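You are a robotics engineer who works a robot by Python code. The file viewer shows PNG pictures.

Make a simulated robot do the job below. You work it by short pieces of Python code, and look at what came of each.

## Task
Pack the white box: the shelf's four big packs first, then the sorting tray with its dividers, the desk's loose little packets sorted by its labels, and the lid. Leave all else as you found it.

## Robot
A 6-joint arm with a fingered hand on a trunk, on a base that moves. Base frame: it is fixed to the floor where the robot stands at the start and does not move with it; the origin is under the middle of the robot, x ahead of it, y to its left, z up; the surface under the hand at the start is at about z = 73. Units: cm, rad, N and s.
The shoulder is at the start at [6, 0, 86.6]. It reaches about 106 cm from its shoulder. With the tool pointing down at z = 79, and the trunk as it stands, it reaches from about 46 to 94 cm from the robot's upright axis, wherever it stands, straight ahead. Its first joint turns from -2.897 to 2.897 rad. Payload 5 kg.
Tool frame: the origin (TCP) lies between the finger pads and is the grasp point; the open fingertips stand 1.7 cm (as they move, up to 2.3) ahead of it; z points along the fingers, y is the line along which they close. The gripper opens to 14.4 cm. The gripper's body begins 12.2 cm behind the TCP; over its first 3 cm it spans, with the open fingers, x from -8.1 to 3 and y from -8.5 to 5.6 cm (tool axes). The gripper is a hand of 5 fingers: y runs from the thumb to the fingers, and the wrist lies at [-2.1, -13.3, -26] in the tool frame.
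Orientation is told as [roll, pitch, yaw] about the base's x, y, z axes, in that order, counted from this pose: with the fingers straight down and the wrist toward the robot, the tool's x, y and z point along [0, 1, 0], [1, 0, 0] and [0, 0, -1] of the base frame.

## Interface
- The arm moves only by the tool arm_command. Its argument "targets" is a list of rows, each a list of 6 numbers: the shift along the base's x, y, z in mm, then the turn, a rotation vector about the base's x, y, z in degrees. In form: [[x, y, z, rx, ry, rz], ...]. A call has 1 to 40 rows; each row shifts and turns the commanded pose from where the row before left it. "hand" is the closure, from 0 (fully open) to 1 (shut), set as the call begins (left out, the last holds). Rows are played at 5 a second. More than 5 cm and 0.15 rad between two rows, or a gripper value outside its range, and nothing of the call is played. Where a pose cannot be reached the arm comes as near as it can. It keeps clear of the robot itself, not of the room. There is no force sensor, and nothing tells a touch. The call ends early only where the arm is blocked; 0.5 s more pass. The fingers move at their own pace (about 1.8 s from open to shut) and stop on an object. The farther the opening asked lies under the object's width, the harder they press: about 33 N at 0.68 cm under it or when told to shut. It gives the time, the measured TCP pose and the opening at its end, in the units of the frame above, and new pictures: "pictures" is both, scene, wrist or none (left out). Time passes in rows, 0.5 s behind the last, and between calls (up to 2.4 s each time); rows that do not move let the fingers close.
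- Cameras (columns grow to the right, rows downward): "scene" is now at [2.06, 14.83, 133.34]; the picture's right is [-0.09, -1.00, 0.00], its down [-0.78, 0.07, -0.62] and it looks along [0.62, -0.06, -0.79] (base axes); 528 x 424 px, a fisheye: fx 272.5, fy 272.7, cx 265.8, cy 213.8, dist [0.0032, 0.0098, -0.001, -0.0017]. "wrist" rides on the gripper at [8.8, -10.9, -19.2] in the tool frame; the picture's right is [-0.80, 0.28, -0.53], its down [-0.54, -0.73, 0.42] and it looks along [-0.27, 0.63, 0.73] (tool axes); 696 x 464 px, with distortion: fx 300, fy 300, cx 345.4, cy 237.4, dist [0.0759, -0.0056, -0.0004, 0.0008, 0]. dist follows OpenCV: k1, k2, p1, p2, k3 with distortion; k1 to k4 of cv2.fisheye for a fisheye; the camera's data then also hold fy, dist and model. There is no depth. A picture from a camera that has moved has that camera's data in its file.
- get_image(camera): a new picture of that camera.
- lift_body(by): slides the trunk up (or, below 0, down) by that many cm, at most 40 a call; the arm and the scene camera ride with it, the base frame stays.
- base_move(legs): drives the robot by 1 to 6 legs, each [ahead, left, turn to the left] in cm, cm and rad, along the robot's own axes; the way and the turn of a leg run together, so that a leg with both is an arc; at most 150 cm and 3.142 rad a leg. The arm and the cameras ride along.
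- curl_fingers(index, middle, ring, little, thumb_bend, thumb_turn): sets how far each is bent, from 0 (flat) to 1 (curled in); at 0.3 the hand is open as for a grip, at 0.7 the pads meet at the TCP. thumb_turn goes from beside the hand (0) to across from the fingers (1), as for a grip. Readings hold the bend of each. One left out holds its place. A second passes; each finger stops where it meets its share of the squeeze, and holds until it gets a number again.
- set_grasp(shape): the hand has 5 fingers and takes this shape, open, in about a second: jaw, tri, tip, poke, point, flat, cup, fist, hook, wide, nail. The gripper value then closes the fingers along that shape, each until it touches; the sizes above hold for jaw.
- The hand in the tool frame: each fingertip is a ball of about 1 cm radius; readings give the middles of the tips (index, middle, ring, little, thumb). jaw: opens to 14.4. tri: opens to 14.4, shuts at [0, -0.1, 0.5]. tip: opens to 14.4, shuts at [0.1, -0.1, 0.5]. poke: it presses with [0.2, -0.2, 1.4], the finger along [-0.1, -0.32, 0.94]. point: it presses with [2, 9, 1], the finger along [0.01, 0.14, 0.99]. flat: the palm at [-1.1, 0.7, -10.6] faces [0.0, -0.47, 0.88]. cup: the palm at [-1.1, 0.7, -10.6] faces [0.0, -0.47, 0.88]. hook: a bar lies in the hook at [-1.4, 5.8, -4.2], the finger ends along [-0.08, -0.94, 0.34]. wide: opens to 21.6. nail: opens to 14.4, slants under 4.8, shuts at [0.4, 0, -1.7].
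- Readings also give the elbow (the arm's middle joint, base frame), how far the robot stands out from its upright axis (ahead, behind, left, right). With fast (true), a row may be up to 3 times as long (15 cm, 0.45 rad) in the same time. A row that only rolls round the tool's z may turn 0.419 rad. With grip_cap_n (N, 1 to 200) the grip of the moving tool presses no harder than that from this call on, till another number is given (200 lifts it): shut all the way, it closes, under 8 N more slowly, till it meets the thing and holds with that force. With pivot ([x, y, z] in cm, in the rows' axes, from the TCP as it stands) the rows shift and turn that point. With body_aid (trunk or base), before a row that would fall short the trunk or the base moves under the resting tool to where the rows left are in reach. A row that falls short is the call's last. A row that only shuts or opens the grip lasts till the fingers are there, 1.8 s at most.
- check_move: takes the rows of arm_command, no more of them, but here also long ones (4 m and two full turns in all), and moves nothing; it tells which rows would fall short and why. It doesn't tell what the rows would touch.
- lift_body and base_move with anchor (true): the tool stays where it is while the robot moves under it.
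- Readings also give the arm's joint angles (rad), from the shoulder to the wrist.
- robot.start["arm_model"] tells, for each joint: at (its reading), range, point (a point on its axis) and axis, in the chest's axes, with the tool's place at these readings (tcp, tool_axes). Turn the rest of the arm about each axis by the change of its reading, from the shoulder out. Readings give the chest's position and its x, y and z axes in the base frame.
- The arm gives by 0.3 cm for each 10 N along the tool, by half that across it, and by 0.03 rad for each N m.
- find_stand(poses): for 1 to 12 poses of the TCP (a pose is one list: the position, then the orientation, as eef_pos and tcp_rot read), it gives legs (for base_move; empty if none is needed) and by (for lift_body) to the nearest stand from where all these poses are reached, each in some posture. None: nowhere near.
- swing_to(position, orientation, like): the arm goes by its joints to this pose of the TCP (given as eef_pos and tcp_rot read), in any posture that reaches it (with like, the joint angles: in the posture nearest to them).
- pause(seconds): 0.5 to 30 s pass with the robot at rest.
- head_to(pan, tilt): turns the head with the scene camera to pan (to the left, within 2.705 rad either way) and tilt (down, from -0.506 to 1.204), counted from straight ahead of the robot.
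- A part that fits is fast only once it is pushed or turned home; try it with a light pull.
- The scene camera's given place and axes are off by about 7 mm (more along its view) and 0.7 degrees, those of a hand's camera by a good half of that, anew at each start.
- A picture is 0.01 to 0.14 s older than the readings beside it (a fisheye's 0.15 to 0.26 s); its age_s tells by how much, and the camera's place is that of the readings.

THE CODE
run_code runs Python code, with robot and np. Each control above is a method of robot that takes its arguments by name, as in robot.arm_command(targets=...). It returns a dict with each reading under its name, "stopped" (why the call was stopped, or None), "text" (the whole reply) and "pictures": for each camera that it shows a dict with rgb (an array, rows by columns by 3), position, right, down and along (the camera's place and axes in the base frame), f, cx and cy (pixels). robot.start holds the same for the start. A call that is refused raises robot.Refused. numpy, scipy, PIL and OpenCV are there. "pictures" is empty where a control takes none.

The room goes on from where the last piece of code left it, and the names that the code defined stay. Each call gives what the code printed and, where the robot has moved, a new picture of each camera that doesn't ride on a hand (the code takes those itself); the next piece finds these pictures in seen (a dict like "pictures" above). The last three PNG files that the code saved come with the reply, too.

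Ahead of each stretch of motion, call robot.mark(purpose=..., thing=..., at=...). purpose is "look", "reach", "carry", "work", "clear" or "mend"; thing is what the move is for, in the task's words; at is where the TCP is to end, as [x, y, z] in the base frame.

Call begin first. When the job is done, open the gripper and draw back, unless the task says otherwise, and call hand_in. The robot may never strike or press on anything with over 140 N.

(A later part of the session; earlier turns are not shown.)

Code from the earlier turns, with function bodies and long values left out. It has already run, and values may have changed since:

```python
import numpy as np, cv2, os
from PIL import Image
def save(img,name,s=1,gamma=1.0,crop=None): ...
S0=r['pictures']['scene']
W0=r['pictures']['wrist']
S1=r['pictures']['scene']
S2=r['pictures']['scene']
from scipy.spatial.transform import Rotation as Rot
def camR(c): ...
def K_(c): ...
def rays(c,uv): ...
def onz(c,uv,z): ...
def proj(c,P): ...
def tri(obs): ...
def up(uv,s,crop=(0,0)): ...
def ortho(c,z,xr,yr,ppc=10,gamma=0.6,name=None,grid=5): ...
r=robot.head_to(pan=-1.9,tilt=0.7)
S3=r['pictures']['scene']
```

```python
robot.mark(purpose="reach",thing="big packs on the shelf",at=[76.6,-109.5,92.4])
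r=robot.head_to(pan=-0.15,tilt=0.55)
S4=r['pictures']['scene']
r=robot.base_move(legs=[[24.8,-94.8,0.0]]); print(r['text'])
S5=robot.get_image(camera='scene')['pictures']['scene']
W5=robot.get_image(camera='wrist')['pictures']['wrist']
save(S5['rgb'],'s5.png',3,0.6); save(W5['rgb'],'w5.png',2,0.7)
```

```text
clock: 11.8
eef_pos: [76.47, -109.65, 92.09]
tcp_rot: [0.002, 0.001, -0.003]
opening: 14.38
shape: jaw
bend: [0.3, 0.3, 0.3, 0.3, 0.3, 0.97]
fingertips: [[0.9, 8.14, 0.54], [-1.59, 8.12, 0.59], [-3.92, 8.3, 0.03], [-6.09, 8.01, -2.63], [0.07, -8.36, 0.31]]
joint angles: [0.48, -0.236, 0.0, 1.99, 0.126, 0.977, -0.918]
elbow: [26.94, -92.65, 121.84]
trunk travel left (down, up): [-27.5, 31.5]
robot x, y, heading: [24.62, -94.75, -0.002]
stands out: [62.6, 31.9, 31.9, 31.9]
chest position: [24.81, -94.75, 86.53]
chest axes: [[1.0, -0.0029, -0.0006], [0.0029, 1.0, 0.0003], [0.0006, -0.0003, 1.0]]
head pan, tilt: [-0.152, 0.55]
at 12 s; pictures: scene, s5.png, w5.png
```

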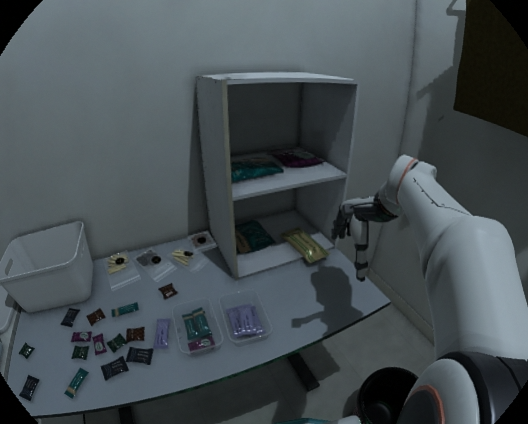

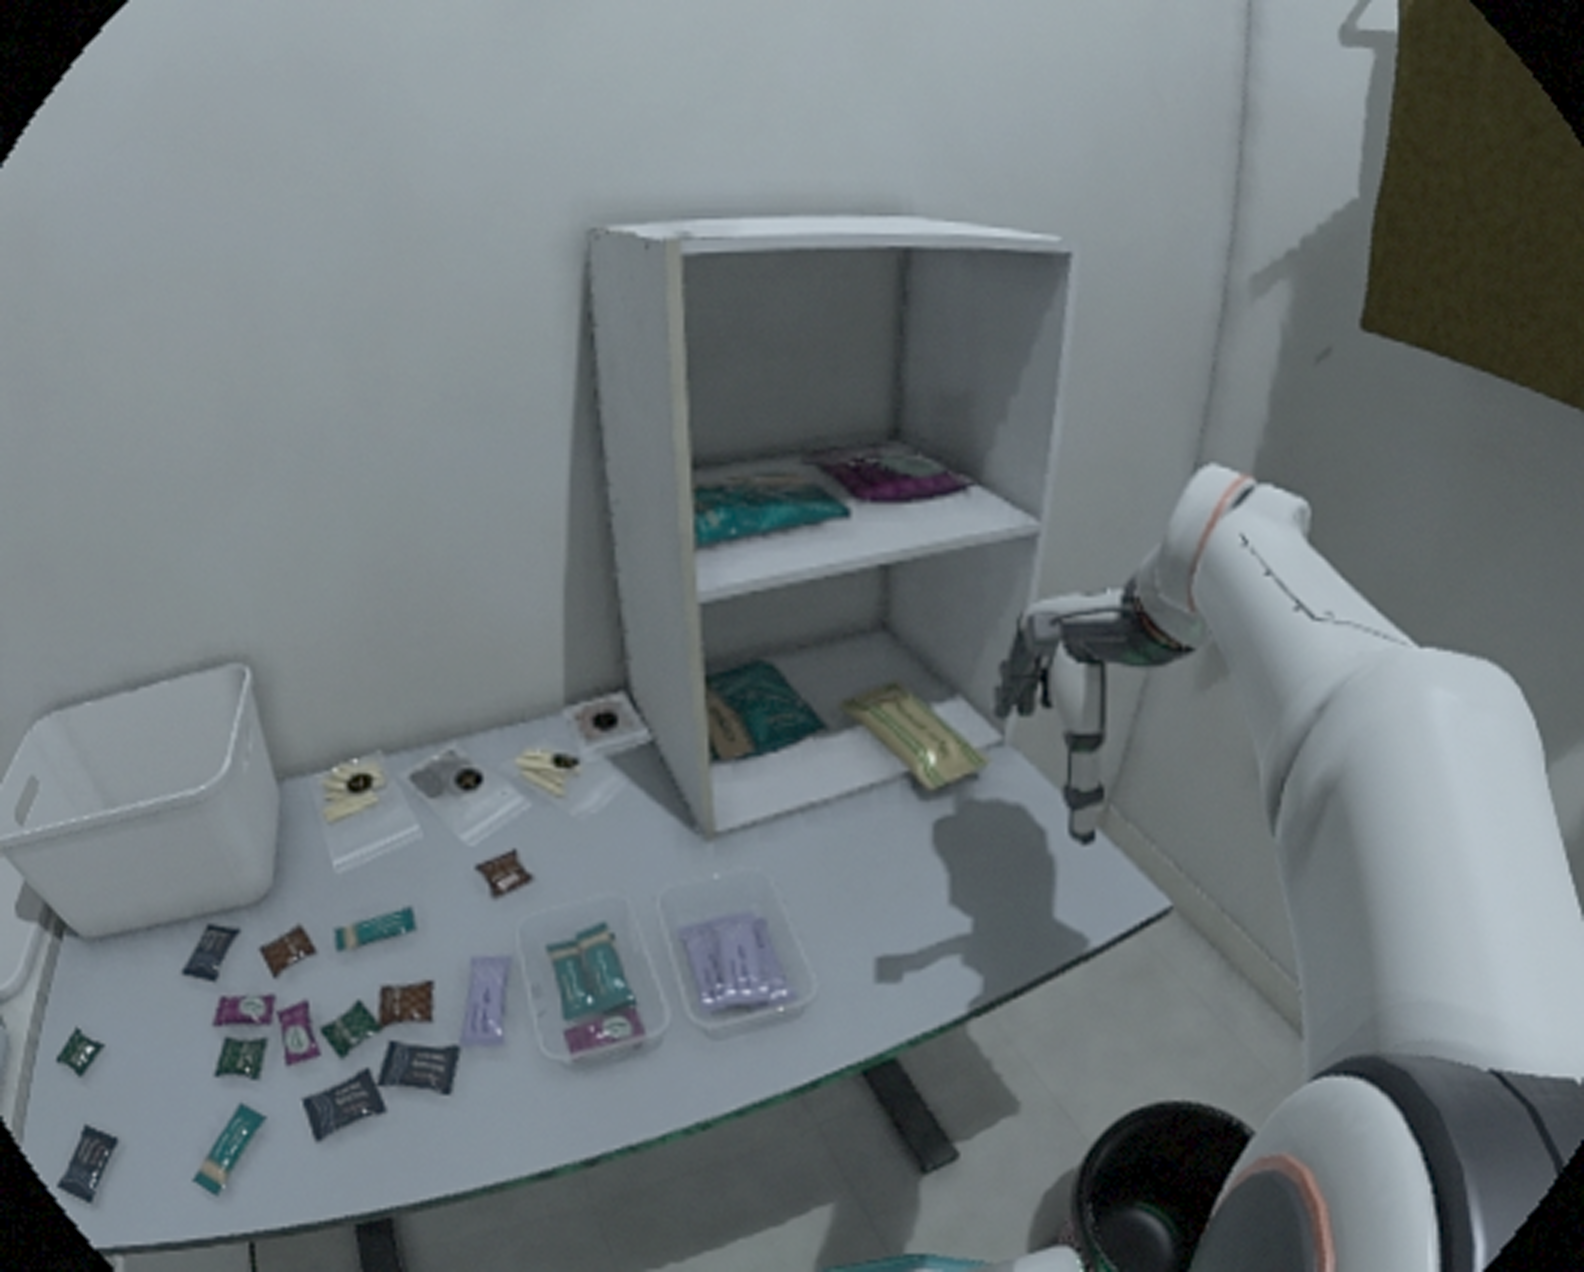

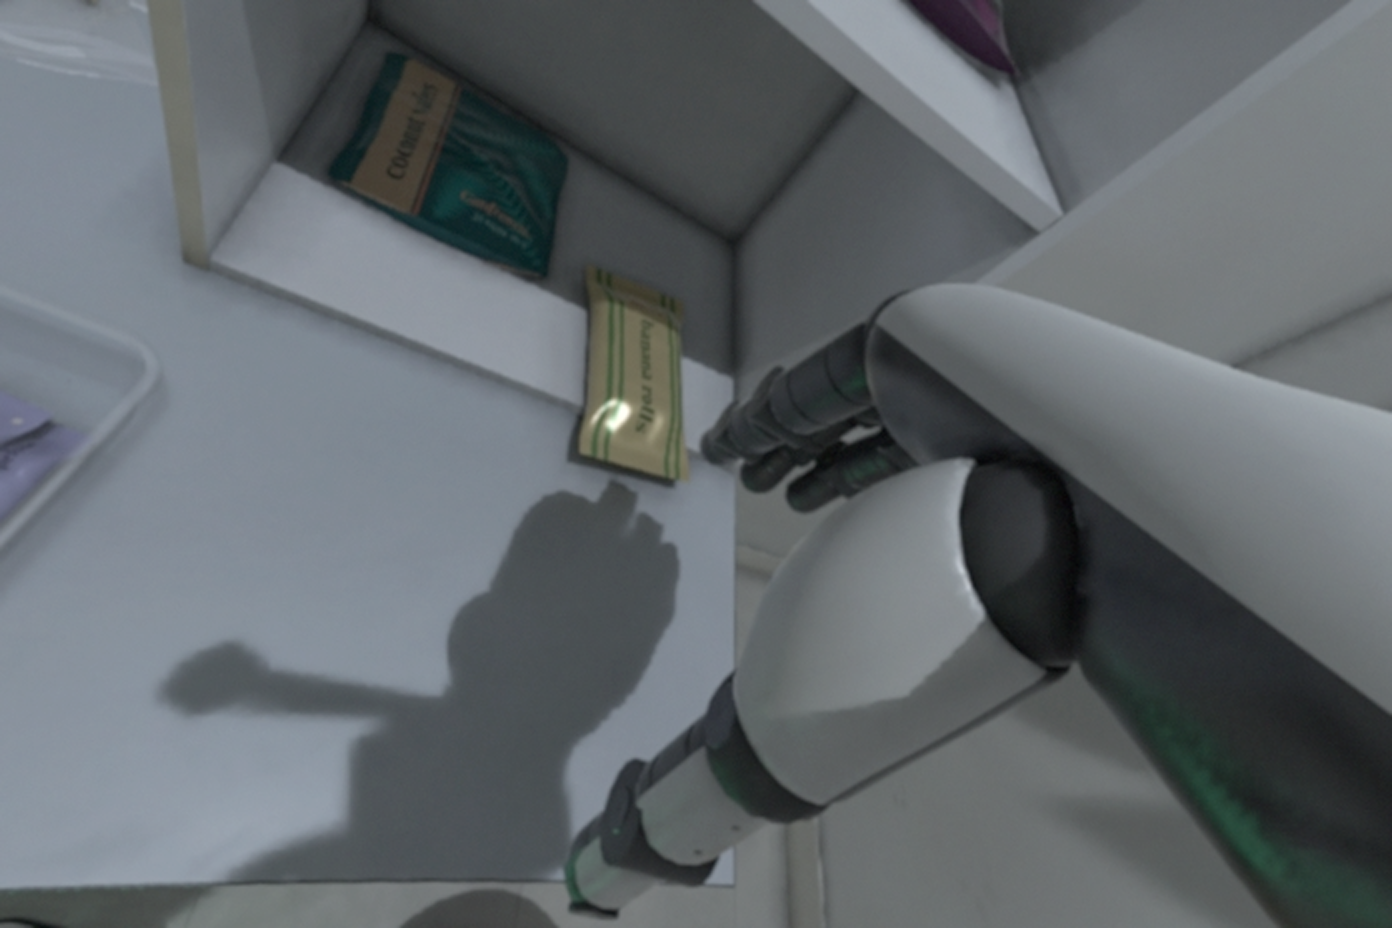

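```python
TH=np.radians(16.4)
def Rz(t): return np.array([[np.cos(t),-np.sin(t),0],[np.sin(t),np.cos(t),0],[0,0,1.]])
def toD(P): return np.array(P,float)@Rz(TH)
def toB(P): return np.array(P,float)@Rz(TH).T
for n,a,b in [('shelf FL bottom',(706,835),(186,262)),('shelf back right bottom',(886,625),(735,240)),('mid shelf FR top',(1039,521),(1064,213)),('banana front L',(926,790),(578,456)),('banana front R',(988,762),(688,477)),('banana back R',(897,683),(684,299)),('banana back L',(845,702),(585,266)),('teal FR',(826,728),(548,277)),('teal BR',(762,659),(568,154)),('desk FR',(1173,905),(734,885)),('purple FR',(972,484),(1014,72))]:
    P,e=tri([(S5,up(a,3)),(W5,up(b,2))]); print(n,P,toD(P),e)
print('desk front edge',toD(onz(S5,up([(110,1250),(400,1208),(700,1128),(1000,998),(1173,905)],3),73)))
def orthoD(c,z,ar,lr,ppc=10,gamma=0.6,name=None,grid=5):
    cc=dict(c)
    for k in ['position','right','down','along']: cc[k]=toD(c[k])
    return ortho(cc,z,ar,lr,ppc,gamma,name,grid)
orthoD(S5,73.5,(30,100),(-155,-15),11,name='o5.png');
orthoD(W5,74.5,(50,100),(-155,-95),16,name='ow5.png');
save(S5['rgb'],'s5c.png',7,0.5,crop=(190,60,380,290))
```

```text
shelf FL bottom [ 89.46 -80.72  75.23] [  63.02 -102.69   75.23] [array([1.2, 2. ]), array([-0.2, -6.8])]
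shelf back right bottom [ 127.03 -108.75   76.71] [  91.15 -140.19   76.71] [array([-0.1,  0.8]), array([ 1.2, -1.2])]
mid shelf FR top [ 102.19 -118.15  103.53] [  64.68 -142.2   103.53] [array([ 0.1, -0. ]), array([-0.2, -0.1])]
banana front L [  90.96 -104.78   77.28] [  57.68 -126.2    77.28] [array([1.4, 0.9]), array([-1. , -3.9])]
banana front R [  94.77 -113.12   77.13] [  58.98 -135.28   77.13] [array([0.7, 0.3]), array([-0.7, -1.5])]
banana back R [ 112.63 -106.67   76.83] [  77.93 -134.13   76.83] [array([0. , 0.1]), array([ 0.1, -0.3])]
banana back L [104.67 -98.18  79.94] [  72.69 -123.73   79.94] [array([0.4, 1.3]), array([ 1.1, -3. ])]
teal FR [105.47 -96.1   75.88] [  74.04 -121.97   75.88] [array([0.4, 0.9]), array([ 0.6, -2.1])]
teal BR [123.86 -90.37  74.31] [  93.31 -121.66   74.31] [array([0.2, 1.6]), array([ 1.7, -3.2])]
desk FR [  71.82 -126.36   74.55] [  33.22 -141.49   74.55] [array([ 0.6, -0.3]), array([-1.7, -0.8])]
purple FR [ 110.82 -113.24  104.57] [  74.34 -139.92  104.57] [array([-0.4,  0.2]), array([1.5, 0.3])]
desk front edge [[  34.69  -35.69   73.  ]
 [  34.51  -64.76   73.  ]
 [  33.98  -90.49   73.  ]
 [  34.16 -119.71   73.  ]
 [  33.94 -142.61   73.  ]]
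at 12 s; pictures: o5.png, ow5.png, s5c.png
```

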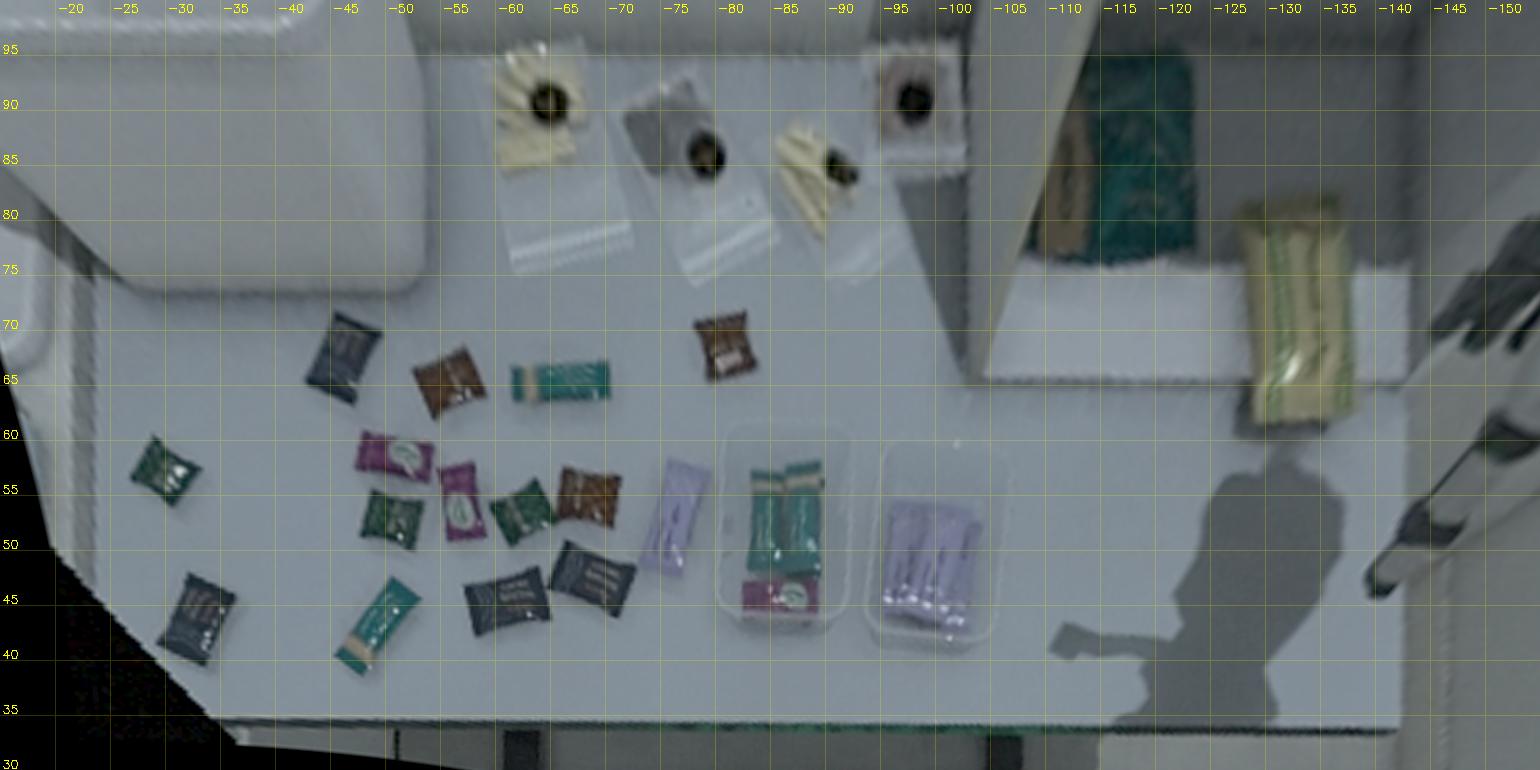

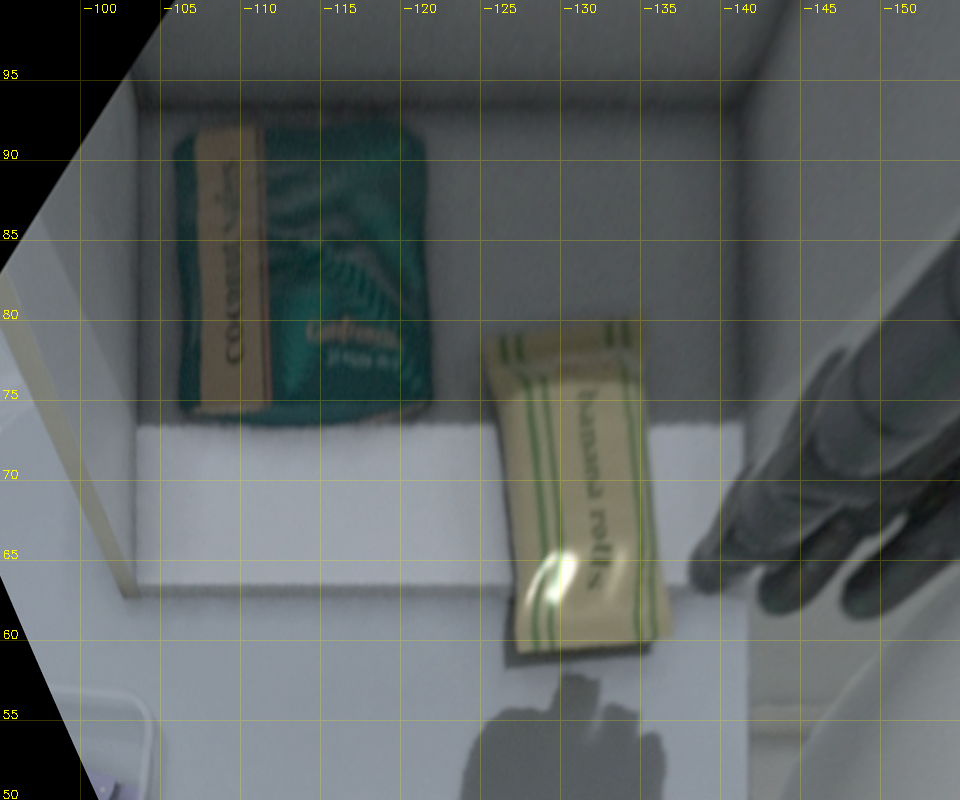

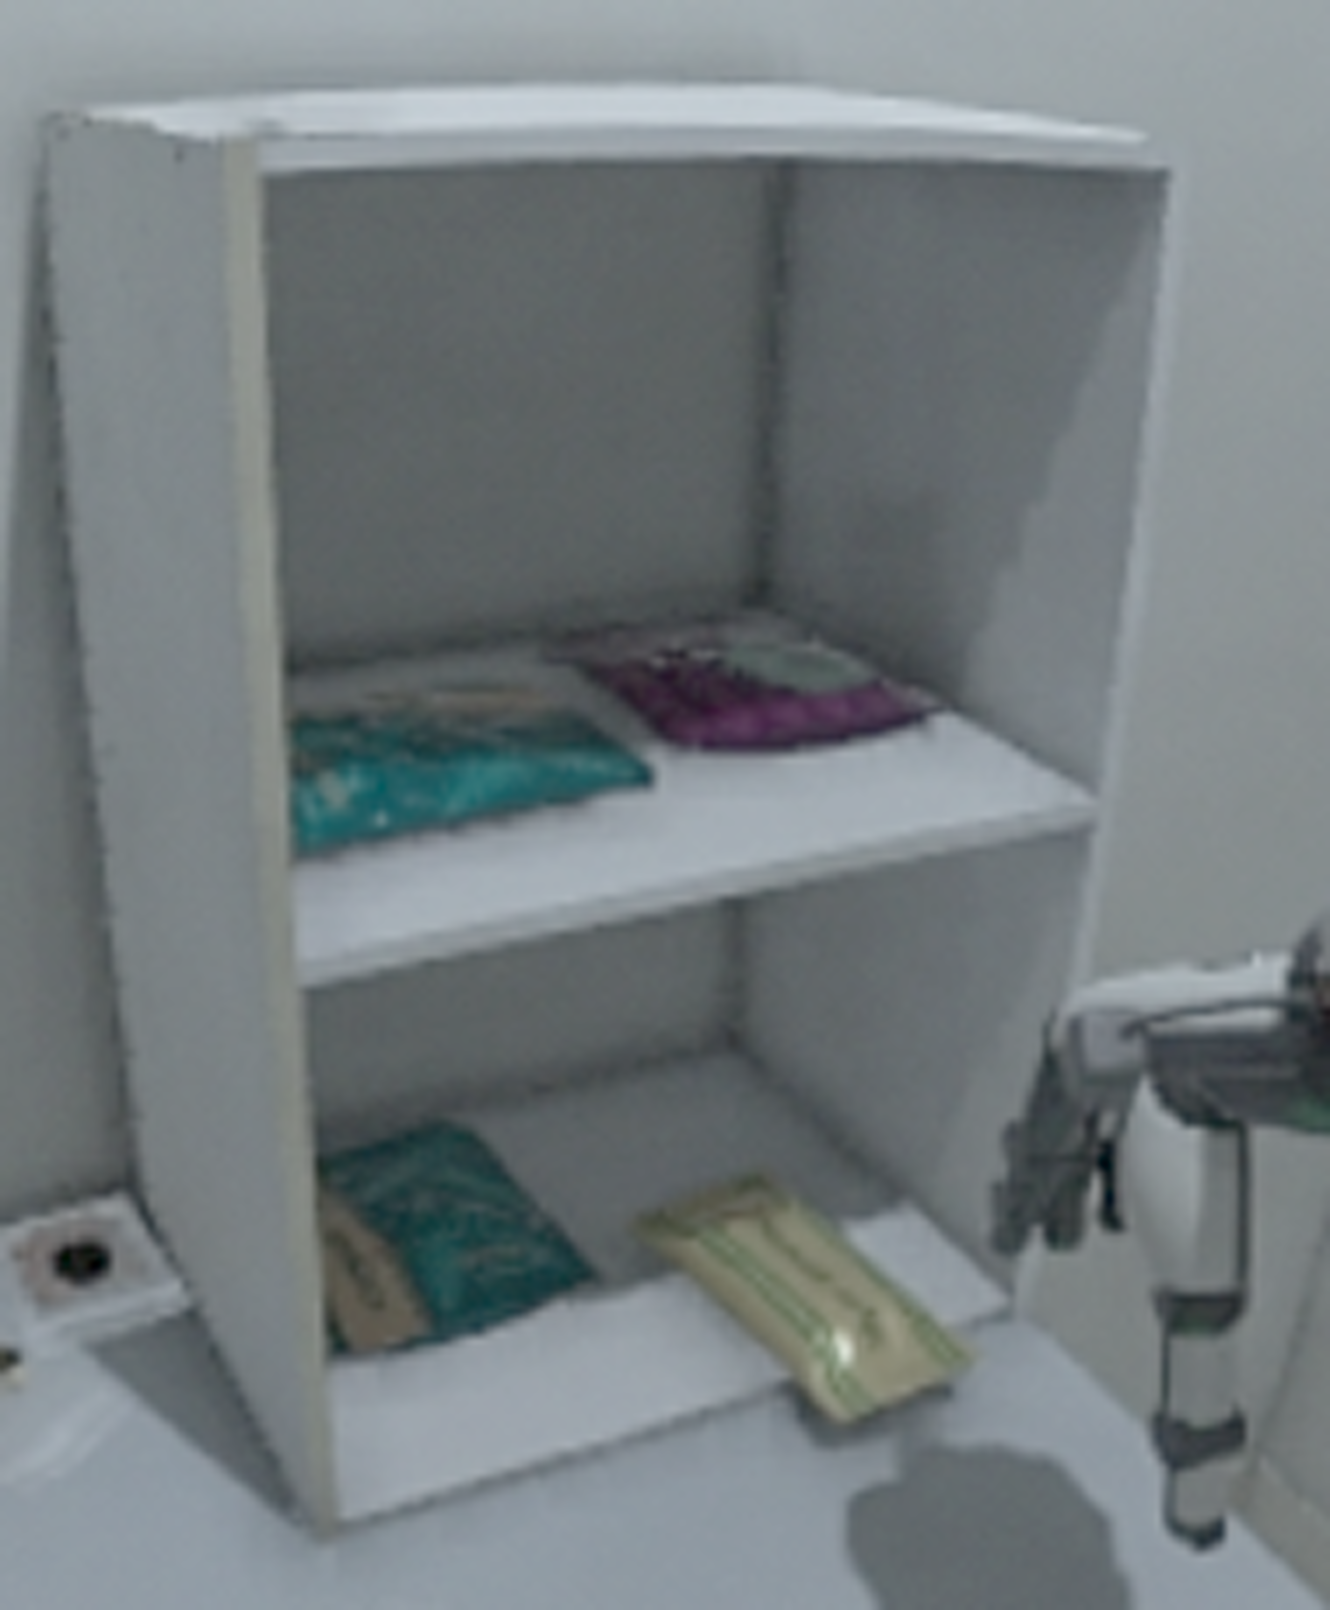

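```python
AM=robot.start['arm_model']
Q0=np.array(AM['at']); PT=np.array(AM['point']); AX=np.array(AM['axis']); RG=np.array(AM['range'])
R0=np.array([[0,1,0],[1,0,0],[0,0,-1.]]).T
JI=[0,1,3,4,5,6]
def fk(q):
    R=np.eye(3); t=np.zeros(3); pts=[]; axs=[]
    for i in JI:
        a=AX[i]/np.linalg.norm(AX[i])
        pts.append(R@PT[i]+t); axs.append(R@a)
        Ri=Rot.from_rotvec(a*(q[i]-Q0[i])).as_matrix()
        t=R@(PT[i]-Ri@PT[i])+t; R=R@Ri
    return R@np.array(AM['tcp'])+t, R@np.array(AM['tool_axes']).T, np.array(pts), np.array(axs)
def ik(p,R,q,it=60):
    q=np.array(q,float)
    for _ in range(it):
        pp,RR,pts,axs=fk(q)
        e=np.r_[p-pp,30*Rot.from_matrix(R@RR.T).as_rotvec()]
        if np.linalg.norm(e)<1e-3: break
        J=np.r_[np.cross(axs,pp-pts).T,30*axs.T]
        dq=np.linalg.solve(J.T@J+0.5*np.eye(6),J.T@e)
        dq*=min(1,0.3/np.abs(dq).max()); q[JI]+=dq
    return q,np.linalg.norm(e)
def rpy2R(rpy): return Rot.from_euler('xyz',rpy).as_matrix()@R0
def R2rpy(R): return Rot.from_matrix(R@R0.T).as_euler('xyz')
print({k:v for k,v in r.items() if k not in('pictures','text')})
cp=np.array(r['chest position']); cR=np.array(r['chest axes']).T
p,R,pts,axs=fk(r['joint angles']); print(cp+cR@p, R2rpy(cR@R)*1000, cp+pts@cR.T)
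rr=robot.get_image(camera='wrist'); print(rr.keys()); print(rr['text'])
# shelf heights from the scene picture (front plane a=63.5)
def ona(c,uv,a):
    d=toD(rays(c,uv)); p=toD(c['position']); t=(a-p[0])/d[:,0]; return p+d*t[:,None]
def onl(c,uv,l):
    d=toD(rays(c,uv)); p=toD(c['position']); t=(l-p[1])/d[:,1]; return p+d*t[:,None]
cr=(190,60)
print(ona(S5,up([(325,1540),(345,1518),(300,965),(300,990),(262,175),(225,138),(1168,172),(1185,145),(1098,800),(1095,822),(1012,1305)],7,cr),64.5))
print(ona(W5,up([(186,262),(212,262),(208,268),(1064,213),(1040,232)],2),63.3))
orthoD(S5,104,(55,100),(-150,-95),16,gamma=0.5,name='o5u.png');
save(S5['rgb'],'s5h.png',9,0.6,crop=(315,140,455,290))
```

```text
{'stopped': None, 'clock': 11.8, 'eef_pos': [76.47, -109.65, 92.09], 'tcp_rot': [0.002, 0.001, -0.003], 'opening': 14.38, 'shape': 'jaw', 'bend': [0.3, 0.3, 0.3, 0.3, 0.3, 0.97], 'fingertips': [[0.9, 8.14, 0.54], [-1.59, 8.12, 0.59], [-3.92, 8.3, 0.03], [-6.09, 8.01, -2.63], [0.07, -8.36, 0.31]], 'joint angles': [0.48, -0.236, 0.0, 1.99, 0.126, 0.977, -0.918], 'elbow': [26.94, -92.65, 121.84], 'trunk travel left (down, up)': [-27.5, 31.5], 'robot x, y, heading': [24.62, -94.75, -0.002], 'stands out': [62.6, 31.9, 31.9, 31.9], 'chest position': [24.81, -94.75, 86.53], 'chest axes': [[1.0, -0.0029, -0.0006], [0.0029, 1.0, 0.0003], [0.0006, -0.0003, 1.0]], 'head pan, tilt': [-0.152, 0.55]}
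[  76.52 -109.62   92.21] [ 2.61  0.1  -3.19] [[  30.77  -94.77   69.39]
 [  30.78  -94.78   86.56]
 [  26.83  -92.71  121.86]
 [  38.89  -99.04  123.32]
 [  63.19 -111.78  118.22]
 [  67.4  -111.78  112.63]]
dict_keys(['stopped', 'text', 'taken', 'pictures'])
taken
[[  64.5  -103.06   73.91]
 [  64.5  -104.12   74.91]
 [  64.5  -104.05  103.37]
 [  64.5  -103.99  102.33]
 [  64.5  -104.14  131.93]
 [  64.5  -102.96  133.23]
 [  64.5  -142.38  131.95]
 [  64.5  -143.24  133.15]
 [  64.5  -142.22  103.41]
 [  64.5  -142.22  102.31]
 [  64.5  -141.87   74.39]]
[[  63.3  -102.51   73.68]
 [  63.3  -103.74   74.59]
 [  63.3  -103.53   73.91]
 [  63.3  -141.    103.89]
 [  63.3  -141.06  102.65]]
at 12 s; pictures: o5u.png, s5h.png
```

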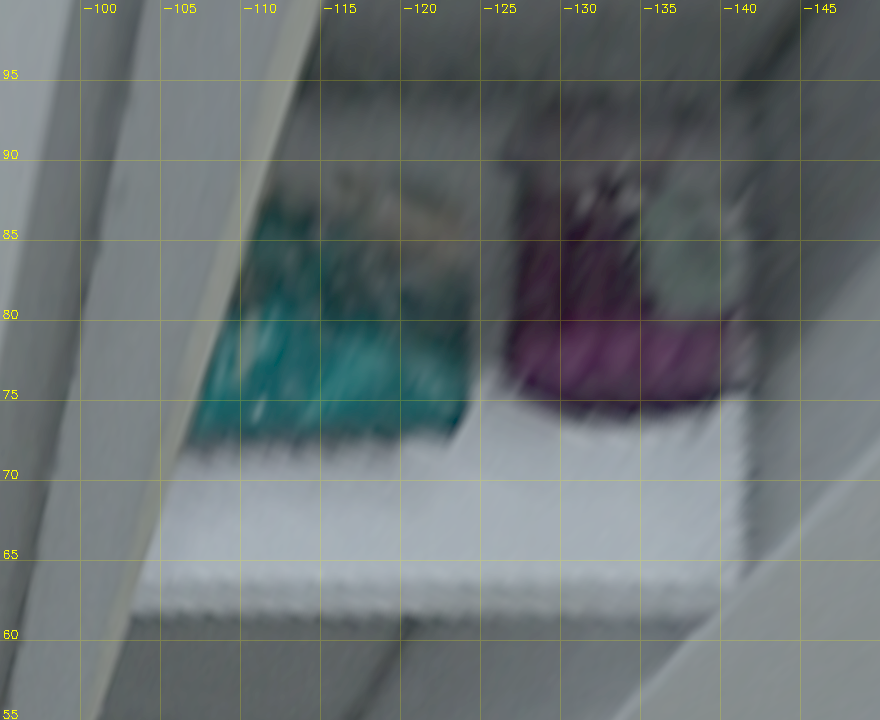

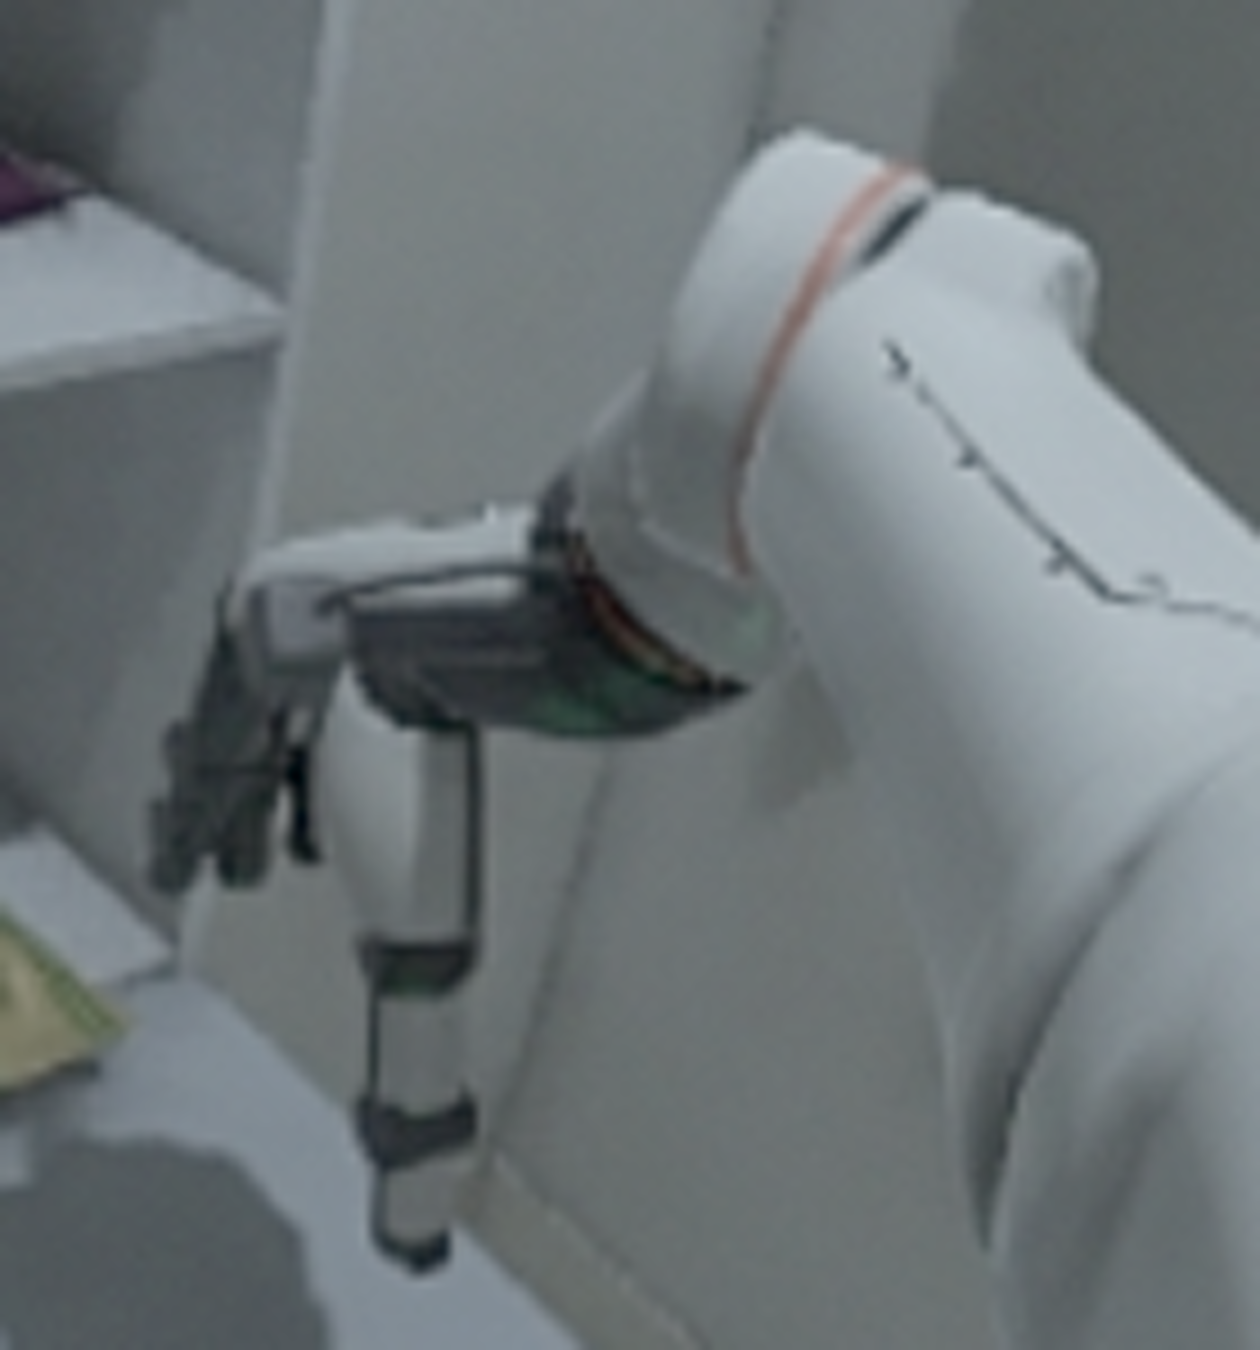

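```python
from scipy.spatial.transform import Slerp
def Rx(t): return Rot.from_euler('x',t).as_matrix()
def Ry(t): return Rot.from_euler('y',t).as_matrix()
d2r=np.pi/180
def ori(yaw=0,pitch=0,roll=0):
    # desk frame: yaw about z, then pitch (tool z toward +a), then roll (tool z toward +l)
    return Rx(roll*d2r)@Ry(-pitch*d2r)@Rz(yaw*d2r)@R0
ST={}
LOG=[]
def upd(r,sync=False):
    ST['r']=r; ST['q']=np.array(r['joint angles']); ST['cp']=toD(r['chest position']); ST['cR']=Rz(TH).T@np.array(r['chest axes']).T
    ST['p']=toD(r['eef_pos']); ST['R']=Rz(TH).T@rpy2R(r['tcp_rot']); ST['tips']=np.array(r['fingertips'])
    p,R,_,_=fk(ST['q']); ST['pf']=ST['cp']+ST['cR']@p; ST['Rf']=ST['cR']@R
    if sync:
        ST['pc']=(ST['p']+ST['pf'])/2
        ST['Rc']=Rot.from_matrix([ST['R'],ST['Rf']]).mean().as_matrix()
    LOG.append((r['clock'],ST['pc'].copy(),ST['Rc'].copy(),ST['p'].copy(),ST['R'].copy(),ST['pf'].copy(),ST['Rf'].copy()))
upd(r,True)
def status():
    r=ST['r']
    print('t',r['clock'],'stopped',r['stopped'],'| cmd',ST['pc'],'meas-cmd',ST['p']-ST['pc'],'fk-cmd',ST['pf']-ST['pc'],'rot err deg',Rot.from_matrix(ST['R']@ST['Rc'].T).as_rotvec()/d2r)
    print('  open',r['opening'],r['shape'],'bend',r['bend'],'tips',r['fingertips'])
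    print('  q',r['joint angles'],'chest',ST['cp'],'head',r['robot x, y, heading'][2])
def capsule(a,b,ra,rb,n): 
    return [np.r_[np.array(a)*(1-t)+np.array(b)*t,ra*(1-t)+rb*t] for t in np.linspace(0,1,n)]
def handspheres(tips):
    S=[];N=[]
    mcp=[(0.9,4.2,-9.6),(-1.5,4.2,-9.6),(-3.9,4.0,-10),(-6.3,3.6,-10.6)]
    for i in range(4):
        m=np.array(mcp[i]); t=np.array(tips[i]); d=t-m; L=np.linalg.norm(d)
        n=np.array([0,d[2],-d[1]])/L; h=np.sqrt(max(0,(5.9 if i<3 else 5.2)**2-(L/2)**2)); k=(m+t)/2+n*h
        s=capsule(m,k,1.5,1.2,4)+capsule(k,t,1.2,1.0,5); S+=s; N+=['f%d'%i]*(len(s)-1)+['tip%d'%i]
    t=np.array(tips[4]); b=np.array([0.6,-4.5,-13]); k=(b+t)/2+np.array([0,-1.2,0])
    s=capsule(b,k,2.8,1.6,4)+capsule(k,t,1.6,1.0,5); S+=s; N+=['th']*(len(s)-1)+['tip4']
    for x in (0.6,-2.4,-5.6):
        s=capsule((x,2.8,-11),(x*0.6-0.8,-6,-17.5),2.5,3.2,5); S+=s; N+=['palm']*5
    s=capsule((-2.1,-8,-19),(-2.1,-13.3,-26),4.6,7,3); S+=s; N+=['wrist']*3
    s=capsule((8.8,-10.9,-19.2),(1,-10,-21),2.8,1.2,4); S+=s; N+=['cam']+['stalk']*3
    return np.array(S),N
OBS={'shelfL':((63.3,93.6),(-103.7,-102.5),(73,133.3)),'shelfR':((63.3,93.6),(-142.6,-141.3),(73,133.3)),
 'shelfM':((63.3,93.6),(-142,-103),(102.5,103.8)),'shelfT':((63.3,93.6),(-142,-103),(132,133.3)),'shelfB':((63.3,93.6),(-142,-103),(73,74.5)),
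 'shelfBack':((93.2,95),(-142,-103),(73,133)),'desk':((34,95),(-142.5,-23),(69,73.2)),'wall':((95,110),(-250,100),(0,250)),
 'tub1':((41,59),(-106,-80),(73,79)),'cart':((37,93),(-21,34),(71,75)),'ledge':((82,95),(-21,34),(97,135))}
BOX=dict(a=83,l=-39,yaw=0,La=12,Ll=17,ba=9.5,bl=14,z0=73.2,z1=90.5,rad=4)
def rrect(pa,pl,ha,hl,rad):
    qa=np.abs(pa)-ha+rad; ql=np.abs(pl)-hl+rad
    return np.hypot(np.maximum(qa,0),np.maximum(ql,0))+np.minimum(np.maximum(qa,ql),0)-rad
def dists(P):
    o={}
    for k,b in OBS.items():
        b=np.array(b); q=np.abs(P-b.mean(1))-(b[:,1]-b[:,0])/2
        o[k]=np.linalg.norm(np.maximum(q,0),axis=1)+np.minimum(q.max(1),0)
    B=BOX; Pl=(P-np.array([B['a'],B['l'],0]))@Rz(B['yaw']*d2r); t=np.clip((P[:,2]-B['z0'])/(B['z1']-B['z0']),0,1)
    d=np.abs(rrect(Pl[:,0],Pl[:,1],B['ba']+t*(B['La']-0.4-B['ba']),B['bl']+t*(B['Ll']-0.4-B['bl']),B['rad']))
    o['box']=np.hypot(d,np.maximum(P[:,2]-B['z1'],0))-0.3
    return o
def clearance(p,R,q,tips,cp=None,cR=None):
    cp=ST['cp'] if cp is None else cp; cR=ST['cR'] if cR is None else cR
    S,N=handspheres(tips); P=p+S[:,:3]@R.T; rad=S[:,3]
    _,_,pts,axs=fk(q); w=cp+pts@cR.T
    A=np.array(capsule(w[3],w[4],7.5,6,6)+capsule(w[1],w[2],8,8,4))
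    P=np.r_[P,A[:,:3]]; rad=np.r_[rad,A[:,3]]; N=N+['fore']*6+['upper']*4
    o=dists(P); res={}
    for k,d in o.items():
        d=d-rad
        for n in set(N):
            m=min(d[i] for i in range(len(N)) if N[i]==n)
            res[(k,n)]=m
    return res
def plan(wps,p0=None,Rs=None,blend=4.0):
    # wps: list of (pos,R or None,step cm per row); corners are rounded
    p0=ST['pc'] if p0 is None else np.array(p0,float); Rs=ST['Rc'] if Rs is None else Rs
    Ps=[p0]; RR=[Rs]; V=[]
    for w in wps:
        Ps.append(np.array(w[0],float)); RR.append(RR[-1] if w[1] is None else w[1]); V.append(w[2] if len(w)>2 else 4.5)
    n=len(V); T=[0]
    for i in range(n):
        ang=Rot.from_matrix(RR[i+1]@RR[i].T).magnitude()
        T.append(T[-1]+max(np.linalg.norm(Ps[i+1]-Ps[i])/V[i],ang/(0.135*min(1,V[i]/3.5)),1e-3))
    T=np.array(T); sl=Slerp(T,Rot.from_matrix(RR)); Ps=np.array(Ps)
    hw=0.9 if blend else 0.0
    N=max(1,int(np.ceil(T[-1]+2*hw))); ts=np.linspace(-hw,T[-1]+hw,N+1)[1:]; out=[]
    for t in ts:
        tt=np.clip(t+np.linspace(-hw,hw,9),0,T[-1])
        out.append((np.array([np.interp(tt,T,Ps[:,k]).mean() for k in range(3)]),sl(tt).mean().as_matrix()))
    out[-1]=(Ps[-1],RR[-1])
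    return out
def sim(path,tips=None,q=None,cp=None,cR=None,thr=3.0,quiet=False):
    tips=ST['tips'] if tips is None else tips; q=ST['q'].copy() if q is None else q
    cp=ST['cp'] if cp is None else cp; cR=ST['cR'] if cR is None else cR
    worst={}; Q=[q]; emax=0
    for i,(p,R) in enumerate(path):
        q,e=ik(cR.T@(p-cp),cR.T@R,q); Q.append(q); emax=max(emax,e)
        for k,v in clearance(p,R,q,tips,cp,cR).items():
            if v<thr and v<worst.get(k,(99,))[0]: worst[k]=(round(float(v),1),i)
    Q=np.array(Q); marg=np.minimum(Q-RG[:,0],RG[:,1]-Q)[:,JI].min(0)
    if not quiet:
        print('rows',len(path),'ikerr %.2f'%emax,'qend',q[JI],'margin',marg,'maxdq %.2f'%np.abs(np.diff(Q,axis=0)).max(),'min|q6| %.2f'%np.abs(Q[:,5]).min())
        print('   close:',sorted([(v,k) for k,v in worst.items()])[:10])
    return q
def rows_of(path):
    p,R=ST['pc'],ST['Rc']; rows=[]
    for pp,RR in path:
        rows.append(list(np.r_[10*toB(pp-p),toB(Rot.from_matrix(RR@R.T).as_rotvec())/d2r])); p,R=pp,RR
    return [[float(x) for x in r_] for r_ in rows]
def run(path,hand=None,cap=None,verbose=True,**kw):
    for i in range(0,len(path),40):
        ch=path[i:i+40]; a=dict(targets=rows_of(ch),**kw)
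        if hand is not None: a['hand']=float(hand)
        if cap is not None: a['grip_cap_n']=cap
        r=robot.arm_command(**a)
        ST['pc'],ST['Rc']=np.array(ch[-1][0]),ch[-1][1]; upd(r)
        if r['stopped']:
            print('STOPPED:',r['text']); status(); raise RuntimeError('stopped')
    if verbose: status()
    return r
def go(wps,hand=None,cap=None,blend=True,**kw): return run(plan(wps,blend=blend),hand,cap,**kw)
def grip(h,cap=None,n=1,**kw): return run([(ST['pc'],ST['Rc'])]*n,h,cap,**kw)
def mark(purpose,thing,at): robot.mark(purpose=purpose,thing=thing,at=[float(x) for x in toB(at)])
status()
for yaw,pitch in [(93,30),(93,25),(-87,30)]:
    print(yaw,pitch)
    sim(plan([((54,-130,86),ori(yaw,pitch)),((66.5,-131,76.5),None)]))
im=cv2.resize((255*(S5['rgb']/255.)**0.6).astype(np.uint8),None,fx=6,fy=6,interpolation=cv2.INTER_CUBIC)
S,N=handspheres(ST['tips']); P=toB(ST['pc']+S[:,:3]@ST['Rc'].T); uv=proj(S5,P)
for (u,v),p,rad in zip(uv,P,S[:,3]): cv2.circle(im,(int(u*6+2.5),int(v*6+2.5)),int(6*272*rad/np.linalg.norm(p-S5['position'])),(255,0,0),1)
Image.fromarray(im[140*6:295*6,315*6:455*6]).save('hm.png')
```

```text
t 11.8 stopped None | cmd [  42.43 -126.77   92.15] meas-cmd [-0.03 -0.01 -0.06] fk-cmd [0.03 0.01 0.06] rot err deg [-0.01  0.03  0.01]
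  open 14.38 jaw bend [0.3, 0.3, 0.3, 0.3, 0.3, 0.97] tips [[0.9, 8.14, 0.54], [-1.59, 8.12, 0.59], [-3.92, 8.3, 0.03], [-6.09, 8.01, -2.63], [0.07, -8.36, 0.31]]
  q [0.48, -0.236, 0.0, 1.99, 0.126, 0.977, -0.918] chest [ -2.95 -97.9   86.53] head -0.002
93 30
rows 20 ikerr 0.00 qend [ 0.41  0.83  1.01  0.22  1.79 -3.2 ] margin [ 2.28  1.23  0.57  2.37  0.99 -0.3 ] maxdq 0.21 min|q6| 0.98
   close: [((-0.1, 19), ('shelfB', 'tip0')), ((-0.0, 19), ('shelfR', 'wrist')), ((0.9, 19), ('shelfB', 'tip4')), ((0.9, 19), ('shelfR', 'tip4')), ((1.0, 19), ('shelfM', 'wrist')), ((1.0, 19), ('shelfR', 'th')), ((1.1, 19), ('shelfB', 'f0')), ((1.1, 19), ('shelfB', 'tip1')), ((1.2, 19), ('desk', 'tip0')), ((1.5, 19), ('shelfR', 'fore'))]
93 25
rows 20 ikerr 0.00 qend [ 0.39  0.89  0.88  0.12  1.89 -3.14] margin [ 2.29  1.16  0.58  2.41  0.92 -0.24] maxdq 0.21 min|q6| 0.98
   close: [((-1.9, 19), ('shelfR', 'wrist')), ((-1.2, 19), ('shelfM', 'wrist')), ((-0.5, 19), ('shelfR', 'fore')), ((-0.2, 19), ('shelfM', 'fore')), ((-0.0, 19), ('shelfB', 'tip0')), ((0.9, 19), ('shelfB', 'tip4')), ((0.9, 19), ('shelfR', 'tip4')), ((1.0, 19), ('shelfB', 'tip1')), ((1.0, 19), ('shelfR', 'th')), ((1.2, 19), ('shelfB', 'f0'))]
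-87 30
rows 16 ikerr 0.00 qend [ 0.07  0.36  1.84 -1.27  0.55  2.12] margin [2.38 1.23 0.43 1.59 1.89 0.88] maxdq 0.34 min|q6| 0.46
   close: [((-0.8, 15), ('shelfB', 'tip2')), ((-0.1, 15), ('shelfB', 'tip1')), ((0.5, 15), ('desk', 'tip2')), ((0.5, 15), ('shelfB', 'tip4')), ((0.6, 15), ('shelfB', 'f2')), ((0.8, 15), ('shelfR', 'f1')), ((0.8, 15), ('shelfR', 'tip2')), ((0.9, 15), ('shelfR', 'f0')), ((0.9, 15), ('shelfR', 'f2')), ((1.0, 13), ('shelfM', 'cam'))]
at 12 s; pictures: hm.png
```

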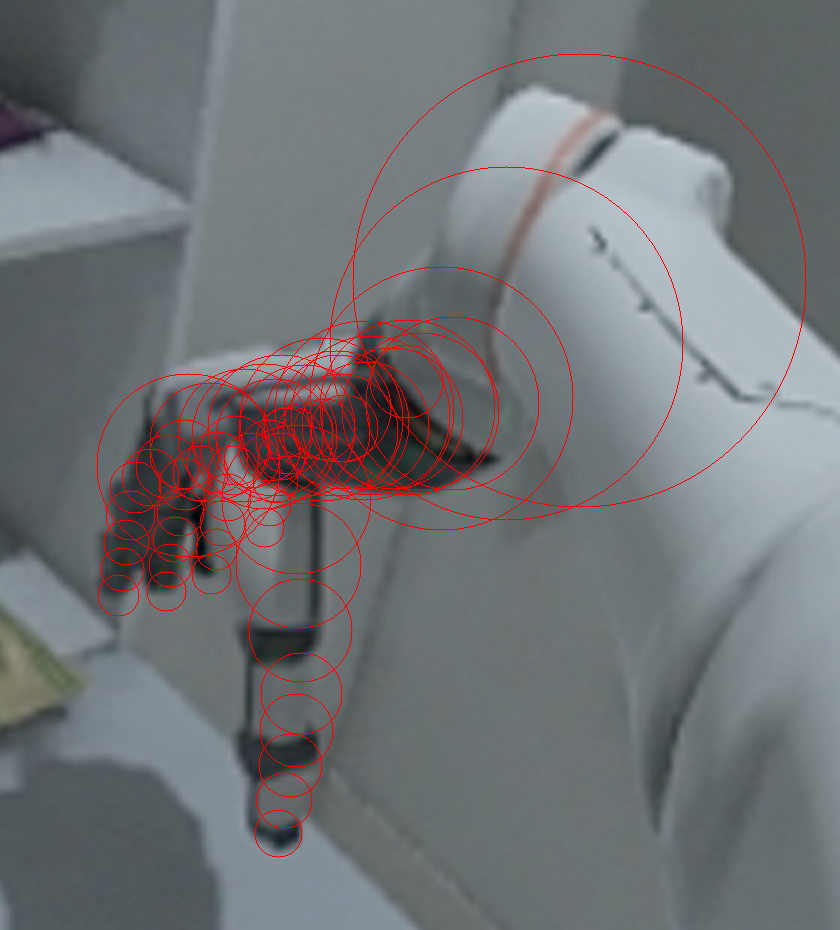

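```python
save(S4['rgb'],'s4.png',3,0.6)
save(S0['rgb'],'s0b.png',10,0.6,crop=(265,60,395,155))
save(S5['rgb'],'s5b.png',10,0.6,crop=(0,210,110,320))
```

```text
at 12 s; pictures: s4.png, s0b.png, s5b.png
```

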